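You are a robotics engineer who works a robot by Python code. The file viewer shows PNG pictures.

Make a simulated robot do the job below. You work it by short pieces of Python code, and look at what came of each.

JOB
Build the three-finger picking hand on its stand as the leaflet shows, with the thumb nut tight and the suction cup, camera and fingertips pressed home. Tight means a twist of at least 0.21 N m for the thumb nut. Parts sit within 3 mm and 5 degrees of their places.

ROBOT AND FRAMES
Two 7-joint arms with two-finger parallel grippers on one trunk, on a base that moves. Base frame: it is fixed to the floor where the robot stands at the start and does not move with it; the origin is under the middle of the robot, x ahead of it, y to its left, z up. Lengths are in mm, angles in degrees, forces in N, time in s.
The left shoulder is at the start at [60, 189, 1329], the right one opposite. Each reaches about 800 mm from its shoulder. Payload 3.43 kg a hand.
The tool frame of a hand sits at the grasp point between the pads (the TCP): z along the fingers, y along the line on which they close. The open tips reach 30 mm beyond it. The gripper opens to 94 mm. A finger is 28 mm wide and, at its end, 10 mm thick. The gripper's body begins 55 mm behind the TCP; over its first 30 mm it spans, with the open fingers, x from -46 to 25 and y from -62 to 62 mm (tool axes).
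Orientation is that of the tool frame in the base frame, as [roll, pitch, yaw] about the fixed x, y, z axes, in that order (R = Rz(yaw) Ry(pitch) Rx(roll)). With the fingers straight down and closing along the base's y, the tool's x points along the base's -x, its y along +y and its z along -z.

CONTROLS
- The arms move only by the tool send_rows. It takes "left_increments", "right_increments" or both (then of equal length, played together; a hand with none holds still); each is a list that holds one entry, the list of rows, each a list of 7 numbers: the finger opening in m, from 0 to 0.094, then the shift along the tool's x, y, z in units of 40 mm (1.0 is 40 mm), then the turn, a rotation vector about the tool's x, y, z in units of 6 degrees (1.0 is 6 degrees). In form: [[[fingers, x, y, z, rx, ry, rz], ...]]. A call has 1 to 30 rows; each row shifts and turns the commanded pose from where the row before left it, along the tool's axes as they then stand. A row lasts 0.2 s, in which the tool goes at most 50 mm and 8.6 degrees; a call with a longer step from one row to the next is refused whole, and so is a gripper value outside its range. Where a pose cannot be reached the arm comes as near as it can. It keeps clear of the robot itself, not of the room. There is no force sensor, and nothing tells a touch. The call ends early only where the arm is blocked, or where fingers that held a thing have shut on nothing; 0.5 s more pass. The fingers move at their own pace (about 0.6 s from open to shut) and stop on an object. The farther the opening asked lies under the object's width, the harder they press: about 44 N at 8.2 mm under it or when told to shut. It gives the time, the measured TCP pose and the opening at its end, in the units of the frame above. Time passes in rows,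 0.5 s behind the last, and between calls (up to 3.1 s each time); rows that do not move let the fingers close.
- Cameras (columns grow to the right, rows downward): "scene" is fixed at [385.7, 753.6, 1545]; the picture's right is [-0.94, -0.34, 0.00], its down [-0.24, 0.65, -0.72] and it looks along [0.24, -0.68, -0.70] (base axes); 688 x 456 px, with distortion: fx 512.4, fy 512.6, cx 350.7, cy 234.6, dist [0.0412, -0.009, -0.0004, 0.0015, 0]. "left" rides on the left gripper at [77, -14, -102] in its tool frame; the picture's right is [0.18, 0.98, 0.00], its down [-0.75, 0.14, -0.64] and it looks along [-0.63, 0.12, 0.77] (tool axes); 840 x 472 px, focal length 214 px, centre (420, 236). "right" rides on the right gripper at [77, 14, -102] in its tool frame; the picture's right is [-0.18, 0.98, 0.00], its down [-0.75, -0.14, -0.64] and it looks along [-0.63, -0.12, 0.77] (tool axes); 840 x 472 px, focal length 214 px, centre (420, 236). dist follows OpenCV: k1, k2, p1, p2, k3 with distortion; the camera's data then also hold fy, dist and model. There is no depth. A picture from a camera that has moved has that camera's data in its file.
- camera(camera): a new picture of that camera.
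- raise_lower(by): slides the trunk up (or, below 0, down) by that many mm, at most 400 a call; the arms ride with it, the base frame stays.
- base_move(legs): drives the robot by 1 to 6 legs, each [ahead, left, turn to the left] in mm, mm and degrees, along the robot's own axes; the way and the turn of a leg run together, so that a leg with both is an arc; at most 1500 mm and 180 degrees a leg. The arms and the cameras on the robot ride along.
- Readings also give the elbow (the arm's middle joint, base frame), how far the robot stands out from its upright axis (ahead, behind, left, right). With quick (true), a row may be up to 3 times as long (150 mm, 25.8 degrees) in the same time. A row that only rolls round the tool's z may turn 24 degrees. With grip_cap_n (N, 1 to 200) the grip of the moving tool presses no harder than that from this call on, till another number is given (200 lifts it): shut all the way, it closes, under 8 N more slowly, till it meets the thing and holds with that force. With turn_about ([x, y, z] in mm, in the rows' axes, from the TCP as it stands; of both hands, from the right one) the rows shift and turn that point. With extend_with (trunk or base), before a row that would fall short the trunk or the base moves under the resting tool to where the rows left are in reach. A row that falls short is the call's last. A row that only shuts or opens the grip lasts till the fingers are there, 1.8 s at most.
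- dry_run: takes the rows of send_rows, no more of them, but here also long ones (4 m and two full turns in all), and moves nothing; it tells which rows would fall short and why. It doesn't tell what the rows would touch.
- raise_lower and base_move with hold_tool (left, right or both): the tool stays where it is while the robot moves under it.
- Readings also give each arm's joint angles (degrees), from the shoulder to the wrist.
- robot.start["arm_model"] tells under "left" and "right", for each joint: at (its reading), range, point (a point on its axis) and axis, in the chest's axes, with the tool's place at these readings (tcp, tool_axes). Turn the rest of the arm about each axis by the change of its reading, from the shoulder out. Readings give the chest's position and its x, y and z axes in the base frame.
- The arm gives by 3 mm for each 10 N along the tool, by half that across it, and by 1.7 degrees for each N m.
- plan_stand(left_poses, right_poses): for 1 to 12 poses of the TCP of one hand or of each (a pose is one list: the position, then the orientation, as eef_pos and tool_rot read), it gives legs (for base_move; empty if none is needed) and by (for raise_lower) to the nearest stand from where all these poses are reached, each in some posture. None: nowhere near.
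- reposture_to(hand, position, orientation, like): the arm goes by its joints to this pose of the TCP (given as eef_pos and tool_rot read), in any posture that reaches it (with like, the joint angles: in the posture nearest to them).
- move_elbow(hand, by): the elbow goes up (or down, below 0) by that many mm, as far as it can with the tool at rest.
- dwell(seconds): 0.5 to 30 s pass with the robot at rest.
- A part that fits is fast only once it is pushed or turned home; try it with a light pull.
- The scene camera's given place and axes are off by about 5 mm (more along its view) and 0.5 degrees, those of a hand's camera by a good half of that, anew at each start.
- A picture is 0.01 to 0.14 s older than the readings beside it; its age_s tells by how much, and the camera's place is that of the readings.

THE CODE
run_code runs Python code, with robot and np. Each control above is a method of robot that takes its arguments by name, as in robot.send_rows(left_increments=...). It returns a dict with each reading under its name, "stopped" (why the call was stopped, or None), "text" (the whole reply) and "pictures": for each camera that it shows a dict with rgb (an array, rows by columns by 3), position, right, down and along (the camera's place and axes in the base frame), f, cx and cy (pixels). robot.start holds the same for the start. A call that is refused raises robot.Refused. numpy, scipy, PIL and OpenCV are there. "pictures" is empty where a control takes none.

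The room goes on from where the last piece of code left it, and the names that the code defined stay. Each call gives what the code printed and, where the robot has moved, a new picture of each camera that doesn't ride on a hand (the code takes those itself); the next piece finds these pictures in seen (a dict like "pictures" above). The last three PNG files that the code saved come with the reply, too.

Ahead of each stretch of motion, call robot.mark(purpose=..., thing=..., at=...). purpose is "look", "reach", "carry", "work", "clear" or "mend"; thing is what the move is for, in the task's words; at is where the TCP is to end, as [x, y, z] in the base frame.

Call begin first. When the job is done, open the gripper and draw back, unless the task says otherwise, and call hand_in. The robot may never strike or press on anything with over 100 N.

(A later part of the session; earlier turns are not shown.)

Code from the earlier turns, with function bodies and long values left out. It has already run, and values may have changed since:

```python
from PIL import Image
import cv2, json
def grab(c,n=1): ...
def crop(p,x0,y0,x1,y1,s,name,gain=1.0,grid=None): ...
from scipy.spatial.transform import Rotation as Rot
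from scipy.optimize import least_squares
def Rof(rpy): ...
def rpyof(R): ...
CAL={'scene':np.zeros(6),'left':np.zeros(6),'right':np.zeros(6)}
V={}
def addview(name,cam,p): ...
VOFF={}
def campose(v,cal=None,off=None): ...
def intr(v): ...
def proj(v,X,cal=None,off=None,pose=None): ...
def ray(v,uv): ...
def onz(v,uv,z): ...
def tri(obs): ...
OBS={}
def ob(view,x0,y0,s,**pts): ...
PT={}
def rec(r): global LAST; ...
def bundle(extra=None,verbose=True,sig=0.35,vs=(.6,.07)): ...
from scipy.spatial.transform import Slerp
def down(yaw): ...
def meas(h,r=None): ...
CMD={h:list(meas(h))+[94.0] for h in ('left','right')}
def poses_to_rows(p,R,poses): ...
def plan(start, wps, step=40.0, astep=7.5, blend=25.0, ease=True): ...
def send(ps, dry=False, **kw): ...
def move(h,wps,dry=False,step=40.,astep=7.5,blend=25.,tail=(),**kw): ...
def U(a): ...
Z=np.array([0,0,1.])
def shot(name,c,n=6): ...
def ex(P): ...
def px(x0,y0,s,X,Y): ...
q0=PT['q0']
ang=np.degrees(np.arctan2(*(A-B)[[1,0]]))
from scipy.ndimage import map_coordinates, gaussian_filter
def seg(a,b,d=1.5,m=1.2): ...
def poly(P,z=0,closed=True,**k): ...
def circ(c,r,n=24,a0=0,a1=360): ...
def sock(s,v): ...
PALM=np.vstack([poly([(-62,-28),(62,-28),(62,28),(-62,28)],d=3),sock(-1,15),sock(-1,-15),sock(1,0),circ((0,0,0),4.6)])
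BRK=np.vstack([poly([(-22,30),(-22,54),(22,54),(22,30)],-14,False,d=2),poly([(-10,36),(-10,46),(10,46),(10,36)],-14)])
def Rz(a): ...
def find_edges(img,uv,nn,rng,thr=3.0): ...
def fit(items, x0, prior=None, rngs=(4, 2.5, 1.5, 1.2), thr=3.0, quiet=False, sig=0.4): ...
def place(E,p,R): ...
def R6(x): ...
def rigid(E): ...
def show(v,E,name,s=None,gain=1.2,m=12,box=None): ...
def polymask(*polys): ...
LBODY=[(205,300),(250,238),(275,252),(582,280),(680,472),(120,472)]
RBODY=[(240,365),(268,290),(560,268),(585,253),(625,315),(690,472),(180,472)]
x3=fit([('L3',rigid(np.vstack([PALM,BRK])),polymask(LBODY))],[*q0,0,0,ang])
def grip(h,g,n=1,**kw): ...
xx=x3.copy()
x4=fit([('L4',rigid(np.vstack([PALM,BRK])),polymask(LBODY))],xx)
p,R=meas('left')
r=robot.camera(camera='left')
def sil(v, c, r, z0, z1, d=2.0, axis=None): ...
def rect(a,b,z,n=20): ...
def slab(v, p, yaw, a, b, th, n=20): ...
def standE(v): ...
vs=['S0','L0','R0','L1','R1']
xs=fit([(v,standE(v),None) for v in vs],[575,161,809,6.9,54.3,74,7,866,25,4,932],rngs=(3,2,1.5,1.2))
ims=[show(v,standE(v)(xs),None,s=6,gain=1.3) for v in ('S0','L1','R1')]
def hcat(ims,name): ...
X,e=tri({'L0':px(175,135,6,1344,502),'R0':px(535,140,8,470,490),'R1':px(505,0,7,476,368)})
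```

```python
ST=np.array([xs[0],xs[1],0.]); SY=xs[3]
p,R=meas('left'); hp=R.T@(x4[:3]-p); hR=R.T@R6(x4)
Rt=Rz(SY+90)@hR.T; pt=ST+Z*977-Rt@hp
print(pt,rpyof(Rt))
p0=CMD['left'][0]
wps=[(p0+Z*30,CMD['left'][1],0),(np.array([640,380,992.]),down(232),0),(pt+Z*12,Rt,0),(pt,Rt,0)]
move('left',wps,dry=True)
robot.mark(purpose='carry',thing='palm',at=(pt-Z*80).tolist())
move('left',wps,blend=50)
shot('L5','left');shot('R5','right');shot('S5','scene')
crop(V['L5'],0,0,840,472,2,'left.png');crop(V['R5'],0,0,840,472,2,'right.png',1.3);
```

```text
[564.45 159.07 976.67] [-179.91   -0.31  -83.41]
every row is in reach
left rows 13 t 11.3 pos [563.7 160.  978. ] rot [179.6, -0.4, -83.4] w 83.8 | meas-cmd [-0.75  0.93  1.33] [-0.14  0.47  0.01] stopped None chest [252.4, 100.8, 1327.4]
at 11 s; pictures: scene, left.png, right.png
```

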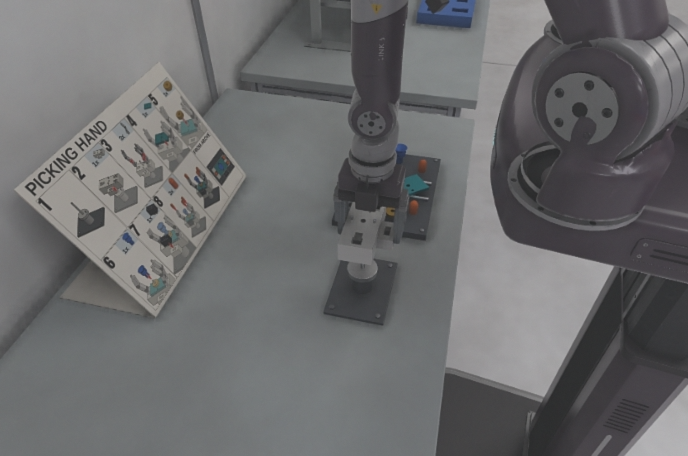

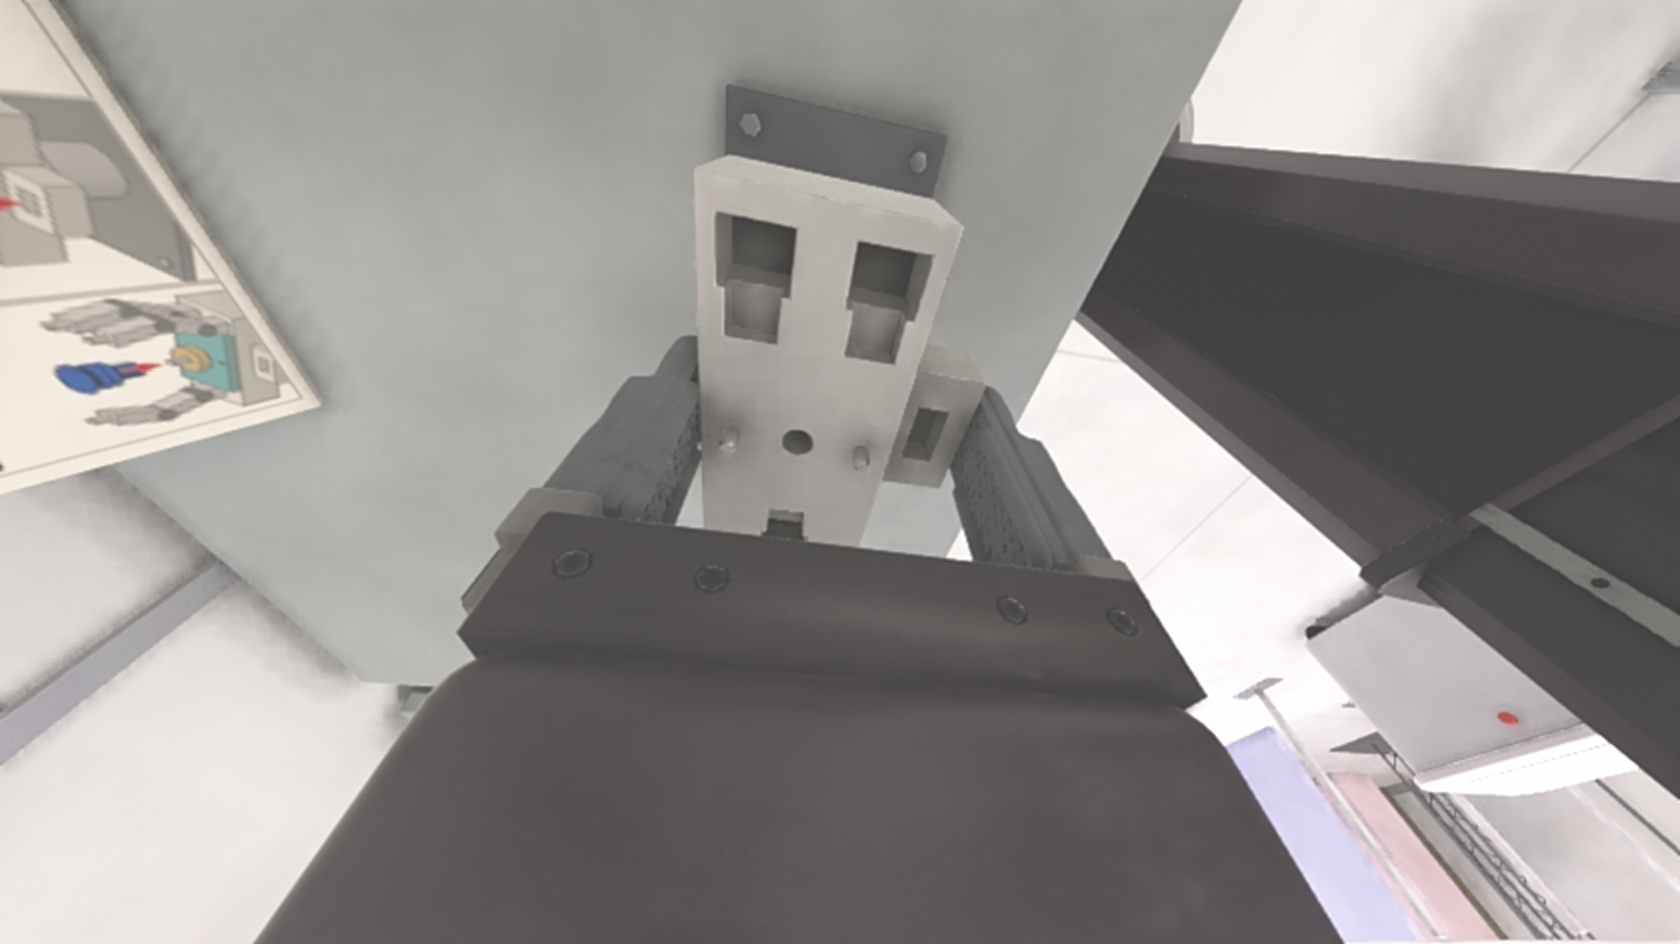

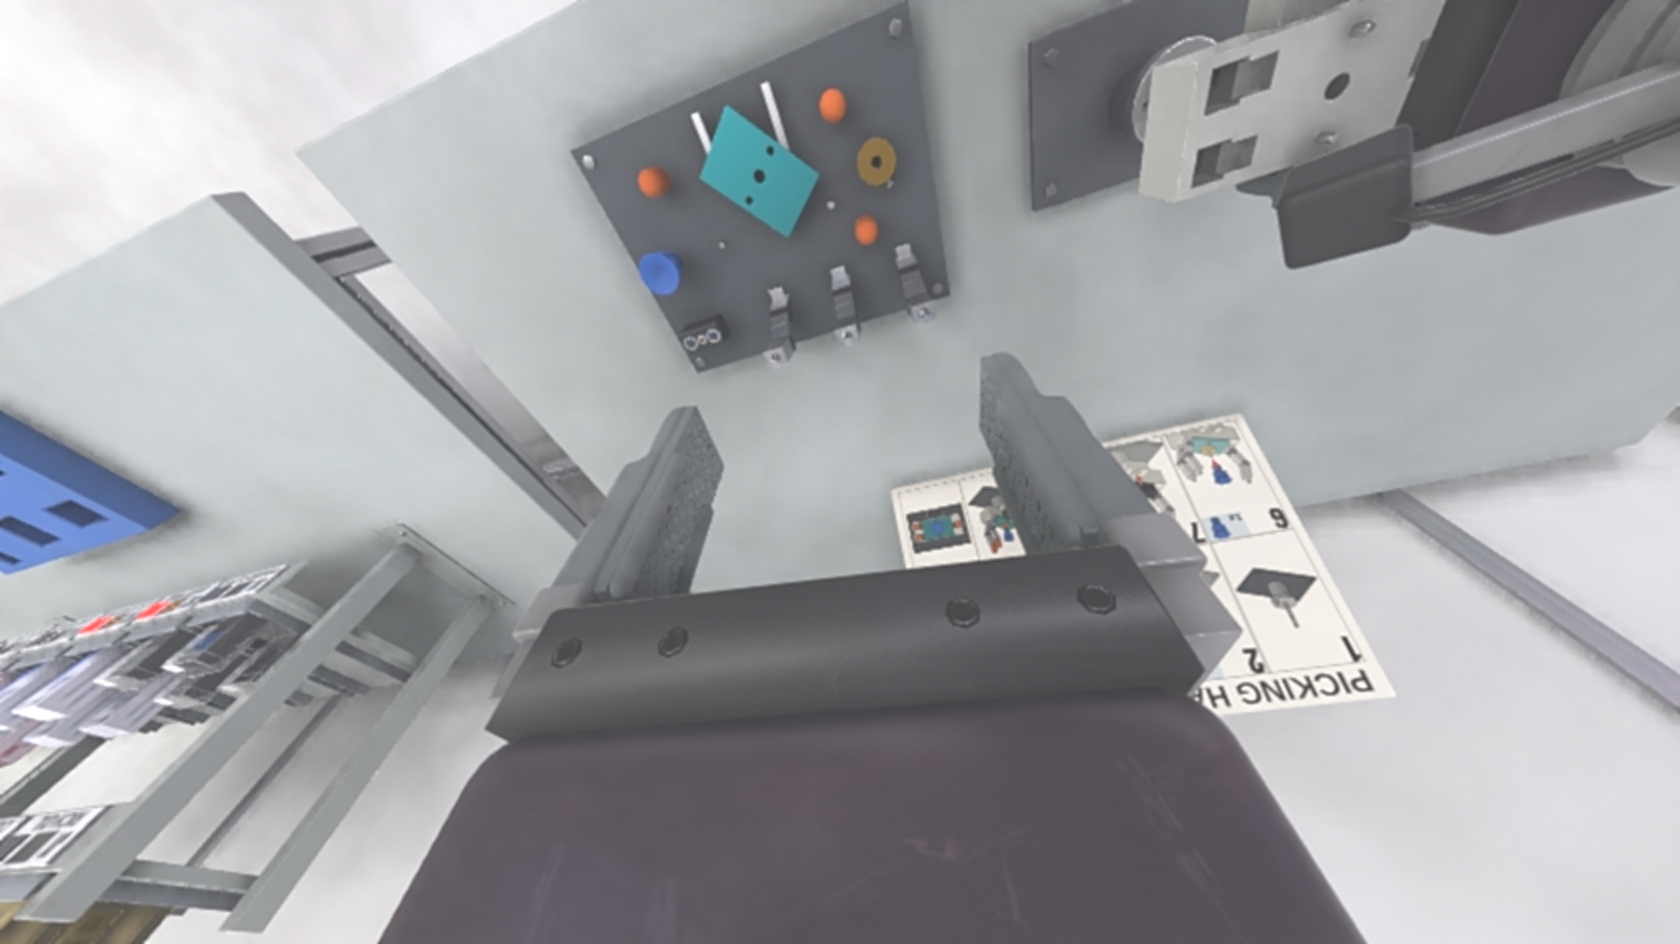

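```python
PAR={}; PRI={}
def setp(k,v,sd=None):
    PAR[k]=np.array(v,float)
    if sd is not None: PRI[k]=(PAR[k].copy(),np.array(sd,float)*np.ones(len(PAR[k])))
def getv(k):
    if k.startswith('cal:'): return CAL[k[4:]]
    if k.startswith('v:'): return VOFF.get(k[2:],np.zeros(6))
    return PAR[k]
def putv(k,x):
    if k.startswith('cal:'): CAL[k[4:]]=x
    elif k.startswith('v:'): VOFF[k[2:]]=x
    else: PAR[k]=x
def prior(k):
    if k in PRI: return PRI[k]
    if k=='cal:scene': return np.zeros(6),np.array([4,4,7,.4,.4,.4])
    if k.startswith('cal:'): return np.zeros(6),np.array([2,2,3,.25,.25,.25])
    if k.startswith('v:'): return np.zeros(6),np.array([.6,.6,.6,.08,.08,.08])
    return None
def solve(items,free,rngs=(3,2,1.3,1.0),thr=3.,sig=.8,extra=None,pr=None,its=3):
    sz=[len(getv(k)) for k in free]; ix=np.r_[0,np.cumsum(sz)]
    def put(x):
        for i,k in enumerate(free): putv(k,x[ix[i]:ix[i+1]].copy())
    x=np.concatenate([getv(k) for k in free]); dep=None
    for rng in rngs:
        put(x); T=[]
        for it in items:
            v,fn,mk=it[:3]
            E=fn(v); uv=proj(v,E[:,:3]); t=proj(v,E[:,:3]+.1*E[:,3:])-uv; t/=np.linalg.norm(t,axis=1)[:,None]+1e-12; nn=np.c_[-t[:,1],t[:,0]]
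            off,ok=find_edges(V[v]['rgb'],uv,nn,rng,thr)
            C,R=campose(v); ok&=((E[:,:3]-C)@R[:,2])>10
            if mk is not None: ok&=mk(uv)
            T.append((uv+off[:,None]*nn,nn,ok))
        def res(j):
            v,fn=items[j][:2]; q,nn,ok=T[j]; return (((proj(v,fn(v)[:,:3])-q)*nn).sum(1))[ok]
        def pres():
            r=[(getv(k)-prior(k)[0])/prior(k)[1] for k in free if prior(k) is not None]
            if extra: r.append(np.array(extra(),float).ravel())
            return np.concatenate(r) if r else np.zeros(0)
        for _ in range(its):
            put(x); r0=[res(j) for j in range(len(items))]; p0=pres()
            J=[np.zeros((len(r),len(x))) for r in r0]; JP=np.zeros((len(p0),len(x)))
            nd=np.zeros((len(items),len(x)),bool)
            for i in range(len(x)):
                y=x.copy(); y[i]+=1e-3; put(y)
                for j in range(len(items)):
                    if dep is None or dep[j,i]:
                        J[j][:,i]=np.clip((res(j)-r0[j])/1e-3,-100,100); nd[j,i]=np.any(J[j][:,i]!=0)
                JP[:,i]=(pres()-p0)/1e-3
            if dep is None: dep=nd
            r=np.concatenate(r0); Jm=np.vstack(J); w=1/(1+(r/(0.35*rng))**2)/sig**2
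            H=Jm.T@(Jm*w[:,None])+JP.T@JP+1e-4*np.eye(len(x)); x=x-np.linalg.solve(H,Jm.T@(w*r)+JP.T@p0)
    put(x); sd=np.sqrt(np.diag(np.linalg.inv(H)))
    for i,k in enumerate(free):
        if pr is None or k in pr: print(k,getv(k),'sd',sd[ix[i]:ix[i+1]])
    print(' '.join(f"{items[j][0]}:{len(r0[j])}/{np.median(np.abs(r0[j])) if len(r0[j]) else 0:.2f}" for j in range(len(items))))
setp('stand',[575.58,160.75,809,6.86,6,861.5,27.5])
def Estand(v):
    x=PAR['stand']; return np.vstack([slab(v,x[:3],x[3],55,75,x[4]),circ((x[0],x[1],x[5]),x[6],40)])
def Eplate(v):
    x=PAR['stand']; return slab(v,x[:3],x[3],55,75,x[4],30)
tc=np.mean([PT[k] for k in ['Tpp','Tmp','Tmm','Tpm']],0)
setp('tray',[*tc,6.9,100,135,16])
def Etray(v):
    x=PAR['tray']; return slab(v,x[:3],x[3],x[4],x[5],x[6],30)
setp('cover',[*PT['h0'],47.5,39,26,5])
def Ecover(v):
    x=PAR['cover']; return np.vstack([slab(v,x[:3],x[3],x[4],x[5],x[6],12),place(np.vstack([circ((0,0,0),4.6,10),circ((0,19,0),3,8),circ((0,-19,0),3,8)]),x[:3],Rz(x[3]))])
PB_=np.vstack([PALM,BRK])[::2]
setp('palmz',[837.7]);setp('palm1',[724.5,422.3,16]);setp('palm2',[669.8,449.5,24.4])
Ep1=lambda v: place(PB_,np.r_[PAR['palm1'][:2],PAR['palmz']],Rz(PAR['palm1'][2]))
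Ep2=lambda v: place(PB_,np.r_[PAR['palm2'][:2],PAR['palmz']],Rz(PAR['palm2'][2]))
def to6(p,R):
    z=R[:,2]; ax=np.cross([0,0,1],z); s=np.linalg.norm(ax); rv=ax/s*np.arcsin(s) if s>1e-9 else np.zeros(3)
    M=Rot.from_rotvec(rv).as_matrix().T@R
    return np.r_[p,np.degrees(rv[:2]),np.degrees(np.arctan2(M[1,0],M[0,0]))]
def E6(k,E): return lambda v: place(E,PAR[k][:3],R6(PAR[k]))
def carry6(x,va,vb):
    Ca,Ra=campose(va);Cb,Rb=campose(vb); M=Rb@Ra.T; return to6(Cb+M@(x[:3]-Ca),M@R6(x))
setp('palm5',carry6(x4,'L4','L5'))
LOPEN=[LBODY,[(348,165),(330,163),(300,185),(228,250),(212,300),(330,265),(352,205)],[(490,192),(505,192),(532,220),(590,290),(495,285),(477,225)]]
ROPEN=[RBODY,[(350,200),(335,202),(308,232),(256,310),(348,298),(364,230)],[(488,176),(505,174),(535,197),(590,260),(512,280),(488,215)]]
mL=polymask(*LOPEN); mR=polymask(*ROPEN)
ITEMS=[]
for v,m in (('S0',None),('L0',mL),('R0',mR),('L1',mL),('R1',mR)):
    ITEMS+=[(v,Estand,m),(v,Etray,m),(v,Ecover,m)]
    if v!='L0': ITEMS.append((v,Ep1,m))
ITEMS+=[('L2',Ep2,mL),('L3',Ep2,polymask(LBODY)),('S2',Ep2,polymask([(185,368),(203,368),(212,395),(210,402),(185,402)]))]
I5=[('L5',E6('palm5',PB_),polymask(LBODY)),('L5',Eplate,lambda uv: uv[:,1]<76+(uv[:,0]-362)*0.2),
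    ('R5',E6('palm5',PALM[::2]),polymask([(618,92),(700,60),(720,0),(840,0),(840,140),(640,140)])),('R5',Etray,mR),('R5',Ecover,mR),('R5',Eplate,lambda uv: uv[:,0]<568),
    ('S5',E6('palm5',PALM[::2]),lambda uv: uv[:,1]>210)]
solve(I5,['palm5','v:L5','v:R5'],rngs=(4,2.5,1.5))
ITEMS+=I5
FREE=['cal:scene','cal:left','cal:right','stand','tray','cover','palmz','palm1','palm2','palm5']+['v:'+v for v in ('L0','R0','L1','R1','L2','L3','L5','R5')]
solve(ITEMS,FREE,rngs=(2,1.3,1.0))
hcat([show('R5',E6('palm5',PALM)('R5'),None,s=5),show('S5',E6('palm5',PALM[::2])('S5'),None,s=8,gain=1.5)],'a.png')
```

```text
palm5 [576.06 162.45 977.87  -0.38   0.6   96.73] sd [0.15 0.17 0.24 0.2  0.24 0.1 ]
v:L5 [-1.52  0.73  0.25 -0.04 -0.04 -0.02] sd [0.23 0.26 0.25 0.05 0.07 0.06]
v:R5 [-0.48 -0.76  0.6  -0.06  0.05 -0.  ] sd [0.4  0.33 0.29 0.05 0.04 0.04]
L5:154/0.17 L5:40/0.10 R5:92/0.18 R5:117/0.14 R5:72/0.13 R5:59/0.15 S5:77/0.16
cal:scene [ 1.74 -3.95 -1.82 -0.14  0.05 -0.35] sd [1.53 1.82 1.49 0.09 0.09 0.09]
cal:left [ 0.39  0.79  3.12 -0.29  0.06  0.06] sd [0.57 1.16 1.35 0.08 0.08 0.09]
cal:right [-1.44 -0.72 -0.64  0.1   0.03 -0.03] sd [0.8  1.22 1.47 0.09 0.08 0.09]
stand [575.36 159.82 809.31   6.84   5.27 861.83  27.57] sd [0.56 0.56 1.69 0.13 0.47 1.7  0.1 ]
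tray [ 609.96 -128.19  818.52    6.87  100.    135.32   15.15] sd [0.79 0.71 1.89 0.1  0.23 0.33 0.79]
cover [ 569.   -130.02  834.63   47.19   39.06   26.32    0.04] sd [0.77 0.71 1.79 0.27 0.16 0.17 0.51]
palmz [838.44] sd [1.71]
palm1 [724.76 421.32  15.79] sd [0.63 0.58 0.15]
palm2 [670.17 448.42  24.38] sd [0.62 0.57 0.12]
palm5 [576.02 161.92 978.27  -0.29   0.58  96.71] sd [0.55 0.56 1.68 0.22 0.26 0.14]
v:L0 [ 0.09 -0.17 -0.06  0.03  0.02  0.04] sd [0.52 0.51 0.5  0.06 0.06 0.06]
v:R0 [ 0.2  -0.36 -0.03  0.05  0.02 -0.  ] sd [0.49 0.5  0.49 0.06 0.05 0.05]
v:L1 [-0.04  0.69  0.25 -0.07 -0.02 -0.04] sd [0.44 0.45 0.43 0.06 0.06 0.06]
v:R1 [-0.18  0.19  0.11 -0.02 -0.01  0.01] sd [0.44 0.46 0.44 0.06 0.05 0.05]
v:L2 [ 0.11 -0.53 -0.26  0.04  0.02  0.01] sd [0.41 0.4  0.4  0.07 0.07 0.07]
v:L3 [ 0.02  0.01  0.13 -0.01  0.    0.  ] sd [0.39 0.4  0.39 0.07 0.07 0.07]
v:L5 [-0.14  0.07  0.07 -0.02 -0.01 -0.01] sd [0.57 0.52 0.49 0.07 0.07 0.07]
v:R5 [-0.15  0.1  -0.11 -0.02 -0.   -0.01] sd [0.48 0.46 0.44 0.06 0.06 0.06]
S0:118/0.10 S0:99/0.09 S0:73/0.08 S0:192/0.09 L0:112/0.11 L0:65/0.10 L0:62/0.15 R0:110/0.08 R0:87/0.06 R0:72/0.16 R0:170/0.15 L1:108/0.13 L1:57/0.12 L1:27/0.13 L1:150/0.14 R1:101/0.11 R1:118/0.08 R1:74/0.09 R1:171/0.15 L2:178/0.13 L3:155/0.13 S2:174/0.10 L5:152/0.17 L5:40/0.10 R5:92/0.15 R5:117/0.07 R5:74/0.10 R5:59/0.08 S5:77/0.18
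at 11 s; pictures: a.png
```

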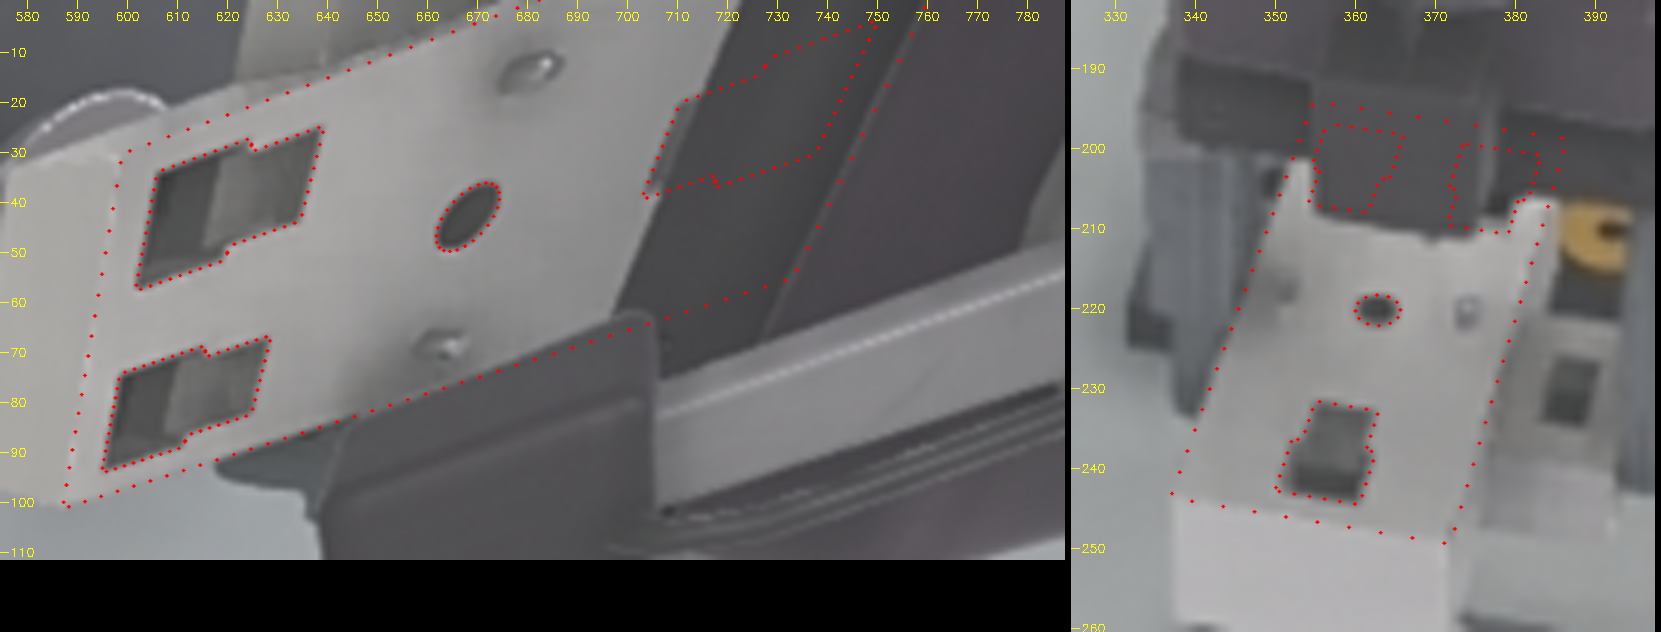

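```python
def corr(h,x,pd,Rd,k=1.0):
    M=Rot.from_rotvec(k*Rot.from_matrix(Rd@R6(x).T).as_rotvec()).as_matrix()
    return (np.array(pd)+M@(CMD[h][0]-x[:3]),M@CMD[h][1],CMD[h][2])
print(tri(OBS['rod']))
ST=np.r_[PAR['stand'][:2],0]; SY=PAR['stand'][3]
move('left',[corr('left',PAR['palm5'],ST+Z*973,Rz(SY+90))])
def palmshot(n,prev,vprev):
    L,R_,S=f'L{n}',f'R{n}',f'S{n}'; k=f'palm{n}'
    shot(L,'left');shot(R_,'right');shot(S,'scene')
    setp(k,carry6(PAR[prev],vprev,L))
    I=[(L,E6(k,PB_),polymask(LBODY)),(L,Eplate,lambda uv: uv[:,1]<76+(uv[:,0]-362)*0.2),
    (R_,E6(k,PALM[PALM[:,0]<10][::2]),None),(R_,Etray,mR),(R_,Ecover,mR),(R_,Eplate,lambda uv: uv[:,0]<540),
    (S,E6(k,PALM[PALM[:,0]>-15][::2]),None)]
    solve(I,[k,'v:'+L,'v:'+R_],rngs=(4,2.5,1.5,1.0))
    print('off',PAR[k][:3]-ST)
    return I
I6=palmshot(6,'palm5','L5')
```

```text
(array([574.94, 160.22, 932.67]), array([ 0.07, -0.49,  0.37,  0.08,  0.36,  0.33, -0.59, -0.3 ,  0.35,  0.02]))
left rows 1 t 12.5 pos [563.5 156.6 972.4] rot [-179.5, -0.1, -83.1] w 83.8 | meas-cmd [-0.31 -0.35  1.13] [-0.03  0.19  0.18] stopped None chest [252.5, 100.2, 1328.0]
palm6 [576.01 159.53 972.43   0.11  -0.39  97.3 ] sd [0.16 0.18 0.26 0.23 0.25 0.11]
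v:L6 [-0.07 -0.21 -1.24  0.09  0.03  0.04] sd [0.24 0.27 0.27 0.05 0.07 0.07]
v:R6 [ 0.77 -1.02  0.68 -0.    0.11  0.02] sd [0.41 0.34 0.3  0.05 0.05 0.05]
L6:152/0.17 L6:39/0.16 R6:92/0.20 R6:117/0.08 R6:74/0.17 R6:44/0.08 S6:72/0.17
off [  0.65  -0.28 972.43]
at 12 s; pictures: scene
```

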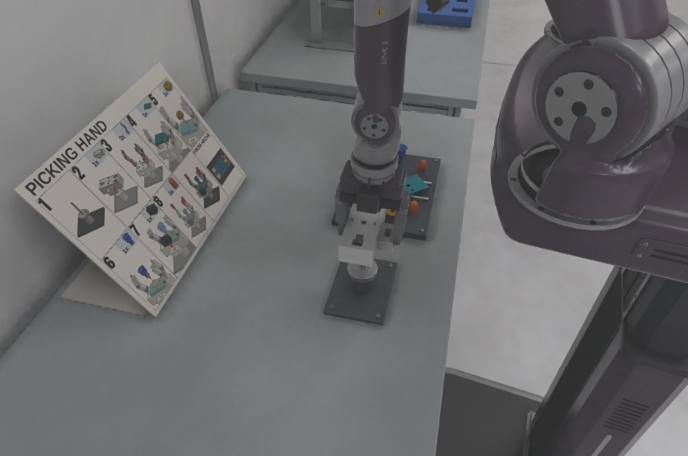

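```python
c=corr('left',PAR['palm6'],ST+Z*970.5+np.array([-.15,0.1,0]),Rz(SY+90),0.6)
send({'left':[c]+[(c[0]-Z*d,c[1],0) for d in (1.5,4.5,8.5)]})
I7=palmshot(7,'palm6','L6')
```

```text
left rows 4 t 13.6 pos [562.2 157.4 961.3] rot [-179.6, 0.0, -83.4] w 83.8 | meas-cmd [-0.79  0.01  0.4 ] [0.12 0.07 0.16] stopped None chest [252.5, 100.2, 1328.0]
palm7 [574.3  159.92 961.51   0.1   -0.25  96.77] sd [0.17 0.17 0.26 0.24 0.25 0.11]
v:L7 [-0.6   0.36 -0.28 -0.02  0.    0.03] sd [0.24 0.27 0.27 0.06 0.07 0.07]
v:R7 [ 0.79 -1.    0.54 -0.    0.12  0.01] sd [0.41 0.35 0.3  0.05 0.05 0.05]
L7:151/0.17 L7:38/0.13 R7:87/0.17 R7:115/0.10 R7:74/0.19 R7:44/0.11 S7:69/0.16
off [ -1.06   0.11 961.51]
at 14 s; pictures: scene
```

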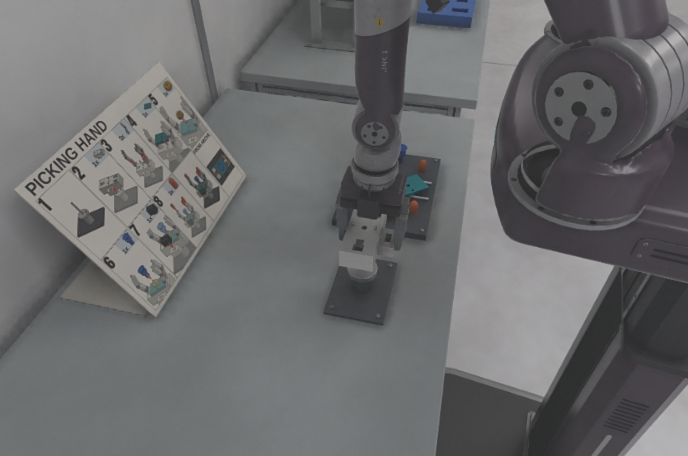

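```python
c=CMD['left']; p=c[0]+np.array([.6,0,0])
send({'left':[(p-Z*d,c[1],0) for d in (3,9,18,28,38,47,54,58.5,61.5,64,65.5)]})
I8=palmshot(8,'palm7','L7')
crop(V['L8'],270,40,570,300,4,'a.png',1.2,10); crop(V['R8'],500,0,720,130,6,'b.png',1.3,10);
```

```text
left rows 11 t 16.1 pos [562.5 158.  897.5] rot [-179.6, -0.1, -83.5] w 83.8 | meas-cmd [-1.09  0.61  2.1 ] [0.02 0.06 0.06] stopped None chest [251.0, 100.8, 1328.1]
palm8 [574.94 159.98 898.46   0.17  -0.42  96.76] sd [0.16 0.14 0.29 0.27 0.28 0.11]
v:L8 [ 0.18 -0.4  -1.02  0.05 -0.    0.03] sd [0.23 0.28 0.28 0.06 0.07 0.07]
v:R8 [ 1.03 -0.25 -0.7   0.06  0.1   0.09] sd [0.42 0.37 0.31 0.05 0.05 0.05]
L8:142/0.18 L8:36/0.12 R8:85/0.21 R8:118/0.10 R8:74/0.17 R8:44/0.13 S8:71/0.15
off [ -0.42   0.16 898.46]
at 16 s; pictures: scene, a.png, b.png
```

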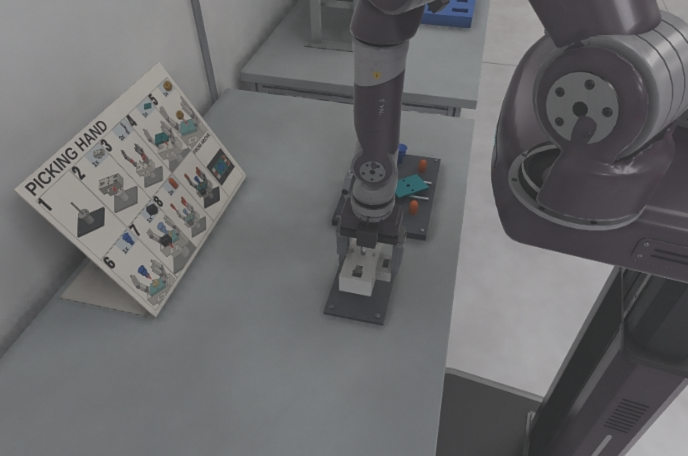

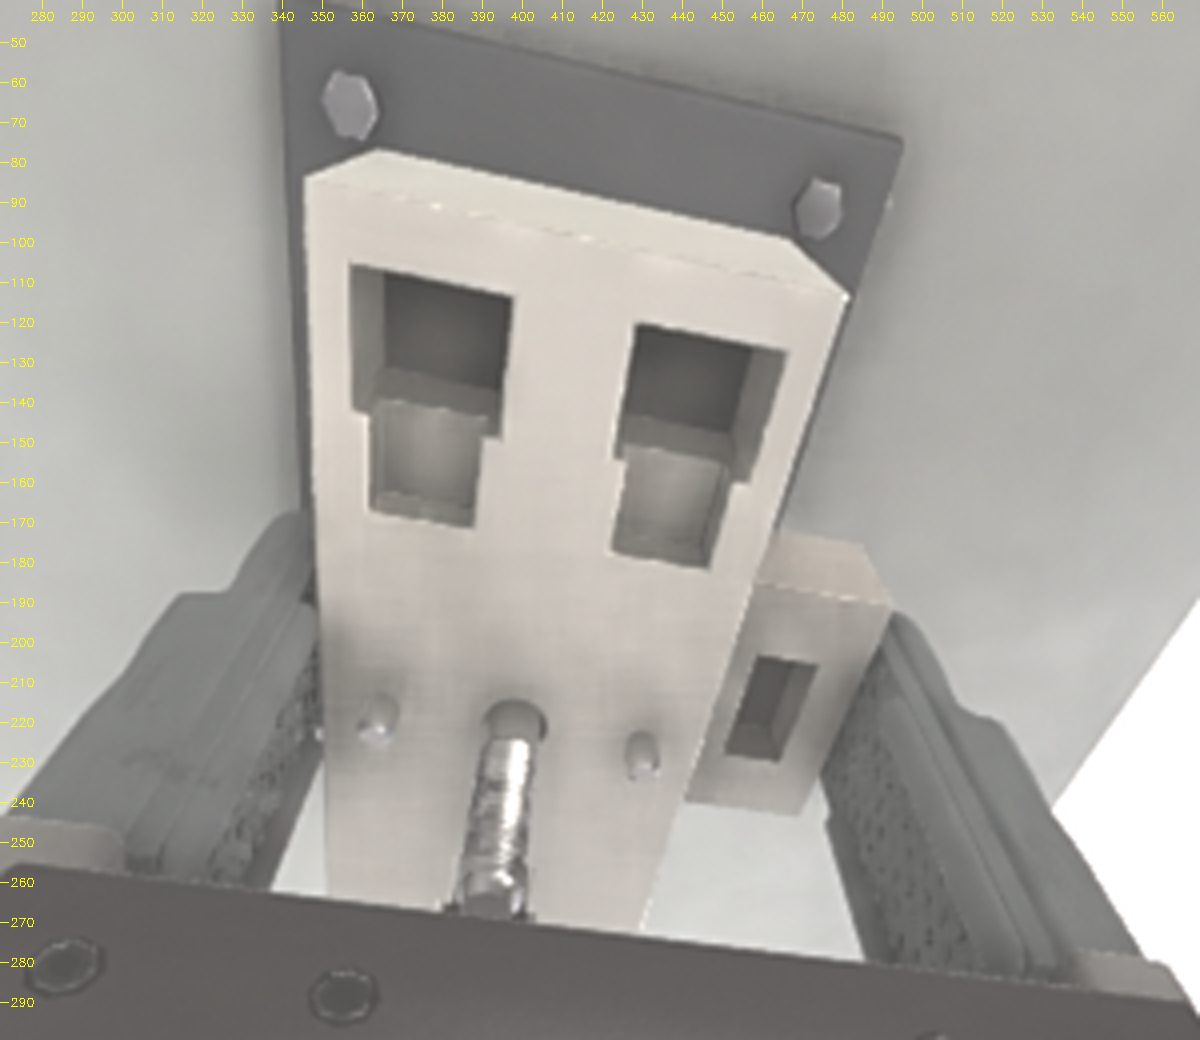

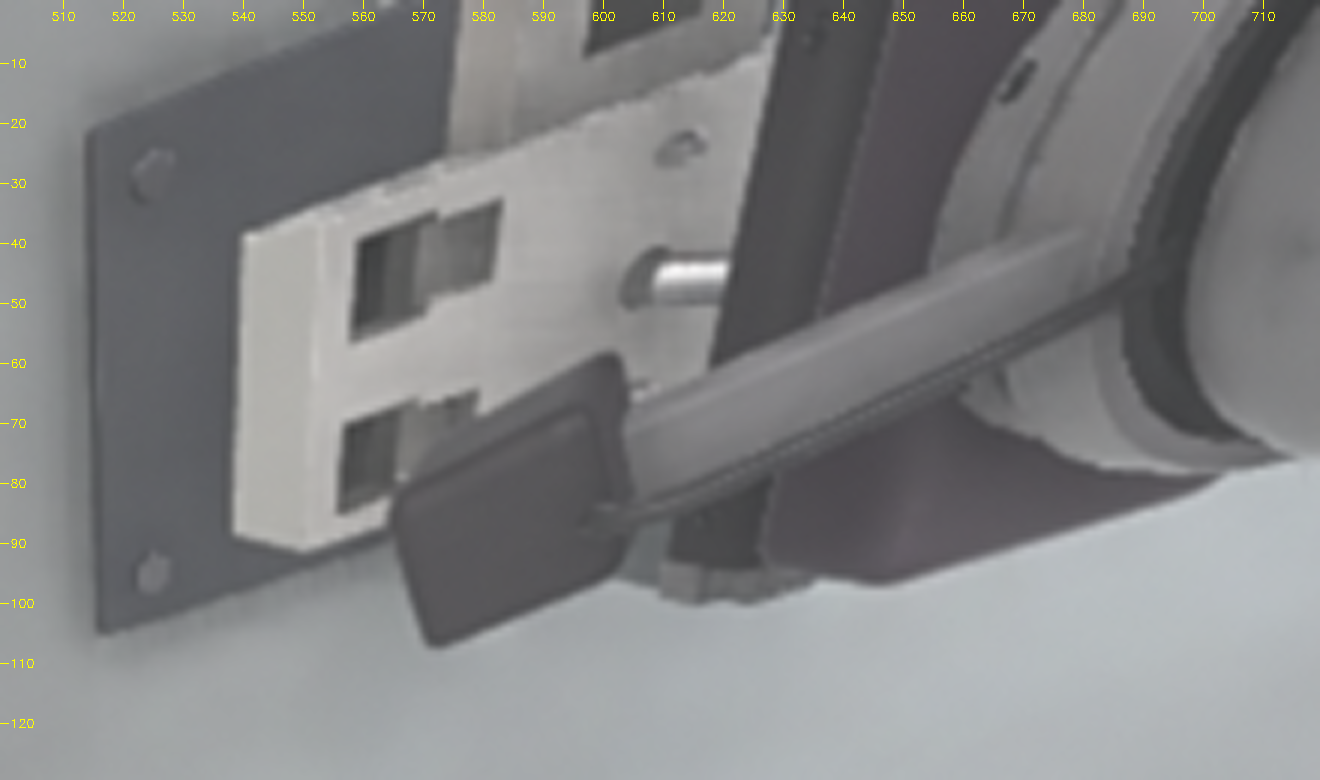

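```python
x=PAR['palm8']
for h in (34,35,36,37,38):
    print(h,[R6(x).T@(onz('L8',px(270,40,4,*q),x[2]-h)-x[:3]) for q in ((378,149),(793,239))])
MNT={}
def mount(h,views):
    P=[];Q=[]
    for v in views:
        p,R=meas(h,V[v]['read']); C,Rc=campose(v); P.append(R.T@(C-p)); Q.append(R.T@Rc)
    MNT[h]=(np.mean(P,0),Rot.from_matrix(np.array(Q)).mean().as_matrix()); print(h,MNT[h][0],np.std(P,0))
mount('left',['L2','L3','L5','L6','L7','L8']); mount('right',['R5','R6','R7','R8'])
uu=U(SY+90); vv=U(SY+180)
tg=np.array([ST+a*uu+b*vv+Z*z for a in (-58,58) for b in (-22,22) for z in (895,1025)])
gpts=np.array([[x,y,z] for x,ys,zs in ((14,57,(30,)),(-14,57,(30,)),(25,70,(-55,-110)),(-46,62,(-55,-110)),(100,25,(-90,-120))) for y in (-ys,ys) for z in zs])
def gmask_d(uv):
    return np.array([max(cv2.pointPolygonTest(np.float32(P),(float(u[0]),float(u[1])),True) for P in LOPEN) for u in uv])
def clr(P):
    d=(P-ST); a=np.clip(d@uu,-48,48); return np.linalg.norm((d-a[:,None]*uu)[:,:2],axis=1)
rs=np.random.RandomState(0); best=[]
for i in range(60000):
    p=np.array([rs.uniform(560,780),rs.uniform(220,400),rs.uniform(880,1050)]); 
    R=Rot.from_rotvec(np.radians([rs.uniform(-40,15),rs.uniform(-15,25),0])).as_matrix()@down(rs.uniform(100,350))
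    C=p+R@MNT['left'][0]; Rc=R@MNT['left'][1]
    if C[2]<1020: continue
    dep=(tg-C)@Rc[:,2]
    if dep.min()<20: continue
    uv=proj('L8',tg,pose=(C,Rc))
    if uv[:,0].min()<8 or uv[:,0].max()>832 or uv[:,1].min()<8 or uv[:,1].max()>464: continue
    G=gpts@R.T+p; 
    if (clr(G)<np.where(G[:,2]>985,125,85)).any() or G[:,2].min()<840 or G[:,0].max()>800: continue
    w=p-205*R[:,2]
    if w[1]<345: continue
    if gmask_d(np.vstack([uv,uv.mean(0)])).max()>-4: continue
    dist=np.linalg.norm(tg.mean(0)-C)
    best.append((dep.mean()**1.5/dist**.5,p,R,C,w,uv.mean(0),dist))
best.sort(key=lambda b:b[0])
for b in best[:14]: print(round(b[0]),b[1],rpyof(b[2]),'cam',b[3],'wrist',b[4],b[5],round(b[6]))
print(onz('S0',(155.5,317),803),onz('S0',(246,176),803))
```

```text
34 [array([-62.19, -27.44, -34.08]), array([-62.41,  27.82, -33.66])]
35 [array([-62.1 , -27.63, -35.08]), array([-62.31,  28.03, -34.66])]
36 [array([-62.  , -27.83, -36.09]), array([-62.22,  28.25, -35.66])]
37 [array([-61.9 , -28.02, -37.09]), array([-62.12,  28.46, -36.66])]
38 [array([-61.8 , -28.21, -38.09]), array([-62.02,  28.68, -37.66])]
left [  74.68  -13.9  -102.17] [0.46 0.61 0.52]
right [  79.5    14.07 -100.26] [0.95 0.34 0.35]
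134 [626.33 356.26 946.54] [-146.95    7.66  171.21] cam [ 547.63  413.02 1028.97] wrist [ 620.77  470.25 1116.84] [174.83  95.66] 264
139 [632.59 381.62 963.6 ] [-148.37   10.57  172.2 ] cam [ 548.39  435.3  1042.59] wrist [ 615.47  492.49 1135.18] [173.22  75.19] 289
147 [633.39 351.53 938.46] [-144.92    5.87  164.06] cam [ 565.96  420.04 1021.95] wrist [ 649.27  469.53 1105.35] [189.56 120.07] 268
148 [646.42 385.01 957.82] [-151.01   -5.37  163.09] cam [ 594.76  439.77 1060.5 ] wrist [ 691.39  475.17 1136.35] [157.91 101.57] 298
148 [653.79 355.45 980.72] [-156.08   -8.05  160.37] cam [ 606.85  402.68 1089.24] wrist [ 706.43  424.91 1166.27] [181.39 104.93] 277
148 [638.21 344.97 949.87] [-143.09    2.87  166.4 ] cam [ 573.15  412.42 1036.06] wrist [ 659.19  466.56 1113.58] [210.07  96.62] 264
150 [701.28 330.62 961.26] [-150.35   19.05  143.91] cam [ 641.67  421.69 1027.32] wrist [ 714.05  446.83 1129.66] [190.22 112.24] 278
151 [598.74 395.64 951.59] [-150.06   -0.77  173.19] cam [ 530.48  443.01 1048.05] wrist [ 613.24  496.94 1129.21] [161.56 115.84] 300
154 [598.92 369.93 961.19] [-153.25   -3.54  168.91] cam [ 538.15  416.07 1063.11] wrist [ 627.78  458.31 1143.89] [181.58 141.99] 279
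155 [661.21 375.95 940.12] [-145.62    6.98  158.21] cam [ 599.13  450.55 1022.53] wrist [ 685.08  491.08 1108.05] [174.91 112.37] 298
155 [593.71 372.16 978.76] [-155.77    7.88  172.83] cam [ 510.51  412.12 1066.46] wrist [ 578.77  458.85 1163.93] [193.91 127.6 ] 281
155 [588.79 397.31 996.28] [150.22   7.08 -24.11] cam [ 691.29  420.26 1068.23] wrist [ 650.39  481.3  1172.85] [646.3  89.5] 305
156 [563.73 384.15 930.62] [-147.45    2.83  177.04] cam [ 486.85  431.43 1020.42] wrist [ 560.89  494.73 1103.22] [169.73 149.5 ] 292
156 [ 693.27  357.13 1009.31] [-172.2    -0.31  136.53] cam [ 639.55  408.19 1112.83] wrist [ 713.22  376.56 1212.41] [152.98 179.88] 299
[897.49 349.59 803.  ] [943.13 -68.22 803.  ]
at 16 s; pictures: none, as the robot has not moved
```

```python
best=[]
for i in range(150000):
    az=rs.uniform(25,52); C=ST+U(az)*rs.uniform(160,330)+Z*rs.uniform(1020,1110)
    R=Rot.from_rotvec(np.radians([rs.uniform(-35,15),rs.uniform(-15,30),0])).as_matrix()@down(rs.uniform(240,350))
    p=C-R@MNT['left'][0]; Rc=R@MNT['left'][1]
    dep=(tg-C)@Rc[:,2]
    if dep.min()<20: continue
    w=p-205*R[:,2]
    if w[1]<355 or np.linalg.norm(w-[311,289,1329])>545: continue
    uv=proj('L8',tg,pose=(C,Rc))
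    if uv[:,0].min()<8 or uv[:,0].max()>832 or uv[:,1].min()<8 or uv[:,1].max()>464: continue
    G=gpts@R.T+p; 
    if (clr(G)<np.where(G[:,2]>985,130,90)).any() or G[:,2].min()<840 or G[:,0].max()>850: continue
    if gmask_d(np.vstack([uv,uv.mean(0)])).max()>-4: continue
    dist=np.linalg.norm(tg.mean(0)-C)
    best.append((dep.mean()**1.5/dist**.5,p,R,C,w,uv.mean(0),dist,az))
best.sort(key=lambda b:b[0])
for b in best[:14]: print(round(b[0]),b[1],rpyof(b[2]),'cam',b[3],'wrist',b[4],b[5],round(b[6]),round(b[7]))
```

```text
156 [723.1  306.21 969.12] [165.48 -31.34 -60.2 ] cam [ 764.03  313.35 1089.46] wrist [ 716.4   421.33 1138.61] [668.32 152.83] 276 39
156 [692.27 321.28 938.7 ] [143.93 -11.99 -52.83] cam [ 783.95  318.51 1027.  ] wrist [ 767.65  421.62 1100.79] [635.12 118.54] 271 37
157 [641.37 349.49 964.63] [143.23   6.77 -38.51] cam [ 751.2   354.48 1028.84] wrist [ 732.93  433.46 1127.7 ] [620.07 114.24] 271 48
157 [719.49 320.43 943.58] [152.15 -20.84 -55.97] cam [ 791.61  320.9  1048.51] wrist [ 762.78  427.48 1112.97] [661.66 131.83] 284 37
158 [651.47 358.05 969.79] [150.1   11.58 -35.58] cam [ 760.95  357.16 1034.78] wrist [ 739.95  420.41 1143.89] [641.46 138.91] 281 47
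159 [719.85 289.07 941.74] [149.87 -21.73 -61.3 ] cam [ 794.23  285.05 1045.  ] wrist [ 778.58  396.06 1106.46] [640.56 137.25] 266 30
159 [759.05 296.77 969.78] [164.72 -31.14 -68.53] cam [ 802.02  297.72 1089.63] wrist [ 771.9   411.72 1139.03] [678.68 144.52] 295 31
161 [706.89 316.04 928.68] [145.97 -16.7  -51.26] cam [ 791.42  320.47 1023.79] wrist [ 765.84  425.92 1091.4 ] [647.07 143.65] 277 37
161 [685.37 343.01 939.2 ] [145.03  -4.81 -45.28] cam [ 782.97  343.86 1020.95] wrist [ 758.96  435.7  1106.59] [644.22 134.85] 284 42
161 [692.13 337.42 960.83] [145.41  -4.96 -52.27] cam [ 788.54  326.29 1043.24] wrist [ 775.22  420.18 1128.97] [629.4  106.65] 283 38
161 [692.87 325.04 952.91] [148.92   4.89 -47.66] cam [ 795.39  308.53 1026.59] wrist [ 781.17  385.27 1127.84] [639.2  152.82] 274 34
162 [725.34 310.35 963.37] [160.67 -21.61 -54.77] cam [ 784.23  308.32 1076.23] wrist [ 739.67  407.67 1143.22] [663.4  167.03] 281 35
162 [683.96 338.48 941.37] [147.82  -1.46 -42.93] cam [ 782.23  337.46 1022.32] wrist [ 755.09  421.44 1114.82] [646.04 154.42] 280 41
162 [644.89 347.69 950.  ] [143.12  -1.96 -36.99] cam [ 746.08  362.15 1025.9 ] wrist [ 714.43  449.33 1113.88] [620.75 126.93] 273 50
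at 16 s; pictures: none, as the robot has not moved
```

```python
TC=PAR['tray'][:3].copy(); TR=Rz(PAR['tray'][3])
def tt(name,**o):
    cr={'S0':(320,125,9),'L1':(10,0,6),'R1':(280,0,7),'R0':(380,150,8),'L0':(175,135,6)}
    X,e=tri({v:px(*cr[v],*q) for v,q in o.items()}); print(name,X,'tray',TR.T@(X-TC),np.abs(e).max().round(1)); return X
tt('f3k1',S0=(287,720),L1=(1423,592));tt('f2k1',S0=(343,562),L1=(1177,577));tt('f1k1',S0=(394,416),L1=(928,560))
tt('f3k2',S0=(226,602),L1=(1367,686));tt('f2k2',S0=(288,447),L1=(1110,666))
tt('toe3a',L1=(1370,484),R1=(1171,868),S0=(381,748));tt('toe3b',L1=(1421,486),R1=(1224,853),S0=(372,787))
tt('toe2a',L1=(1125,466),R1=(946,945),S0=(435,594));tt('toe2b',L1=(1177,467),R1=(994,931),S0=(424,627))
tt('toe1a',L1=(874,449),R1=(728,1018),S0=(483,449));tt('toe1b',L1=(928,450),R1=(776,1004),S0=(474,481))
for k in ('f1','f2','f3','nut','cup','camtop'):
    X=tri(OBS[k])[0]; print(k,X,TR.T@(X-TC))
tt('top3 in,-',L1=(1138,644),R1=(1226,1073));tt('top3 in,+',L1=(1219,648),R1=(1303,1053));tt('top3 out,+',L1=(1251,721),R1=(1313,1119))
a=crop(V['L3'],40,280,215,400,7,None,1.0); Image.fromarray(a[::-1,::-1]).save('c.png')
crop(V['S0'],335,132,380,218,12,'a.png',1.8,10);
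```

```text
f3k1 [657.96 -10.7  847.46] tray [ 61.71 110.91  28.94] 0.1
f2k1 [665.96 -71.04 846.38] tray [62.43 50.05 27.86] 0.1
f1k1 [ 673.85 -131.86  844.86] tray [ 63.   -11.28  26.34] 0.0
f3k2 [672.93  -9.64 879.32] tray [ 76.7  110.17  60.8 ] 0.1
f2k2 [679.38 -68.01 879.7 ] tray [76.12 51.45 61.18] 0.2
toe3a [640.91 -30.49 826.37] tray [42.42 93.3   7.85] 0.5
toe3b [639.1  -17.52 826.6 ] tray [ 42.17 106.39   8.08] 0.4
toe2a [647.97 -89.44 826.65] tray [42.37 33.93  8.13] 0.3
toe2b [646.23 -76.72 826.83] tray [42.16 46.76  8.31] 0.4
toe1a [ 655.61 -150.09  825.79] tray [ 42.7  -27.2    7.26] 0.2
toe1b [ 653.57 -136.45  826.48] tray [ 42.31 -13.41   7.96] 0.2
f1 [ 680.99 -139.41  925.27] [ 69.18 -19.63 106.74]
f2 [673.91 -80.62 924.69] [ 69.18  39.58 106.17]
f3 [667.52 -21.77 923.8 ] [ 69.88  98.78 105.27]
nut [576.76 -38.92 832.79] [-22.28  92.6   14.27]
cup [ 616.72 -227.95  860.08] [ -5.21 -99.86  41.56]
camtop [ 681.43 -220.74  845.07] [  59.9  -100.43   26.55]
top3 in,- [661.99 -29.91 914.49] tray [63.41 91.35 95.97] 0.1
top3 in,+ [660.14 -13.61 914.49] tray [ 63.52 107.76  95.96] 0.4
top3 out,+ [674.14 -12.26 915.16] tray [ 77.59 107.42  96.63] 0.5
at 16 s; pictures: c.png, a.png
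```

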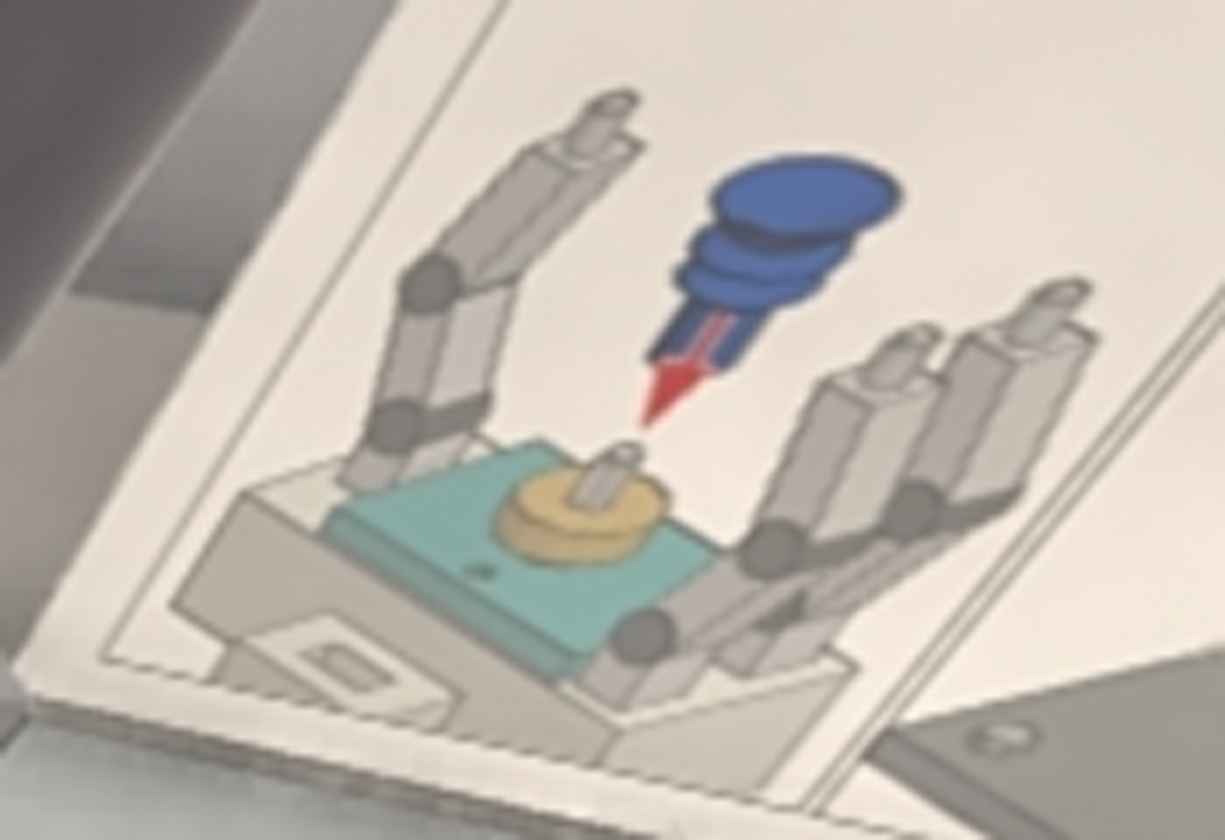

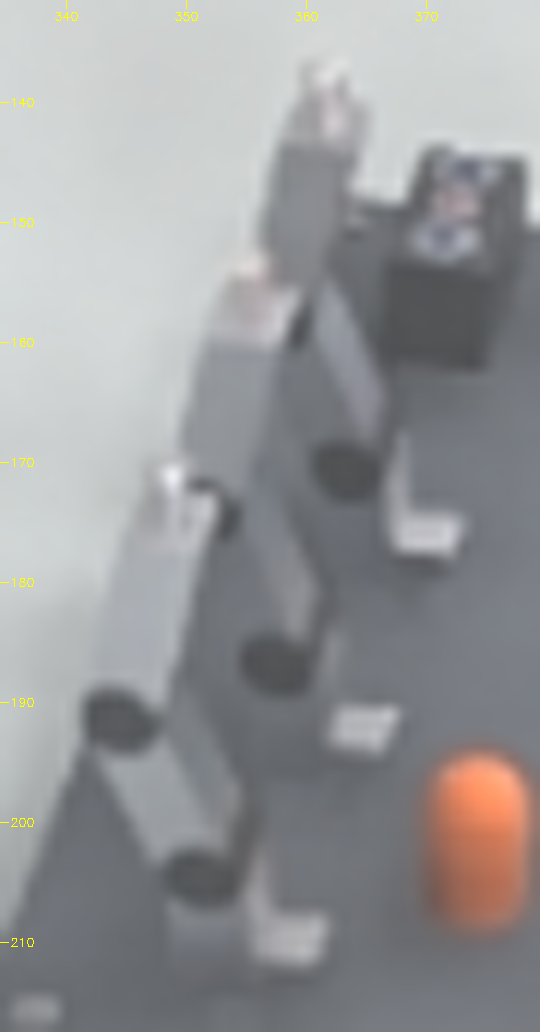

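```python
def tray(a,b,z): return TC+TR@np.array([a,b,z],float)
TY=PAR['tray'][3]
c=CMD['left']
robot.mark(purpose='clear',thing='palm',at=[692,321,939])
grip('left',94)
Rpark=Rof([144,-12,-53]); ppark=np.array([692,321,939.])
Rm=Slerp([0,1],Rot.from_matrix(np.array([c[1],Rpark])))(0.1).as_matrix()
Lp=plan(CMD['left'],[(c[0]+Z*45,c[1],94),(c[0]+Z*95+np.array([5,10,0]),Rm,94),(np.array([645,265,985.]),Slerp([0,1],Rot.from_matrix(np.array([c[1],Rpark])))(0.65).as_matrix(),94),(ppark,Rpark,94)],blend=25)
g3=tray(70.5,99.8,8+100)
Rp=plan(CMD['right'],[(g3+Z*90,down(180+TY),44),(g3+Z*42,down(180+TY),40)],step=25)
send({'left':Lp,'right':Rp},dry=True)
robot.mark(purpose='reach',thing='first finger',at=g3.tolist())
r=send({'left':Lp,'right':Rp})
shot('L9','left');shot('R9','right');shot('S9','scene')
crop(V['L9'],0,0,840,472,2,'left.png');crop(V['R9'],0,0,840,472,2,'right.png',1.3);
```

```text
left rows 1 t 16.7 pos [562.  157.7 897.1] rot [-179.7, 0.0, -83.5] w 94.2 | meas-cmd [-1.59  0.31  1.7 ] [0.11 0.17 0.06] stopped None chest [251.4, 100.5, 1328.0]
left hand would fall short: row 9, 10 (row 9: joint 6 at its end (1 is at the shoulder); short by 5.0 mm and 1.0 degrees; another posture of the arm reaches the last pose; with extend_with the robot looks for a place from which the rows are in reach)
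left rows 10 t 19.9 pos [681.7 308.  948.5] rot [146.8, -11.8, -55.5] w 94.2 | meas-cmd [-10.3 -13.    9.5] [ 1.76 -2.11 -1.92] stopped None chest [253.5, 101.1, 1329.1]
right rows 10 t 19.9 pos [669.4 -21.  977.8] rot [179.9, 0.0, -173.2] w 41.2 | meas-cmd [ 1.38 -0.32  9.28] [ 0.1   0.01 -0.07] stopped None chest [253.5, 101.1, 1329.1]
at 20 s; pictures: scene, left.png, right.png
```

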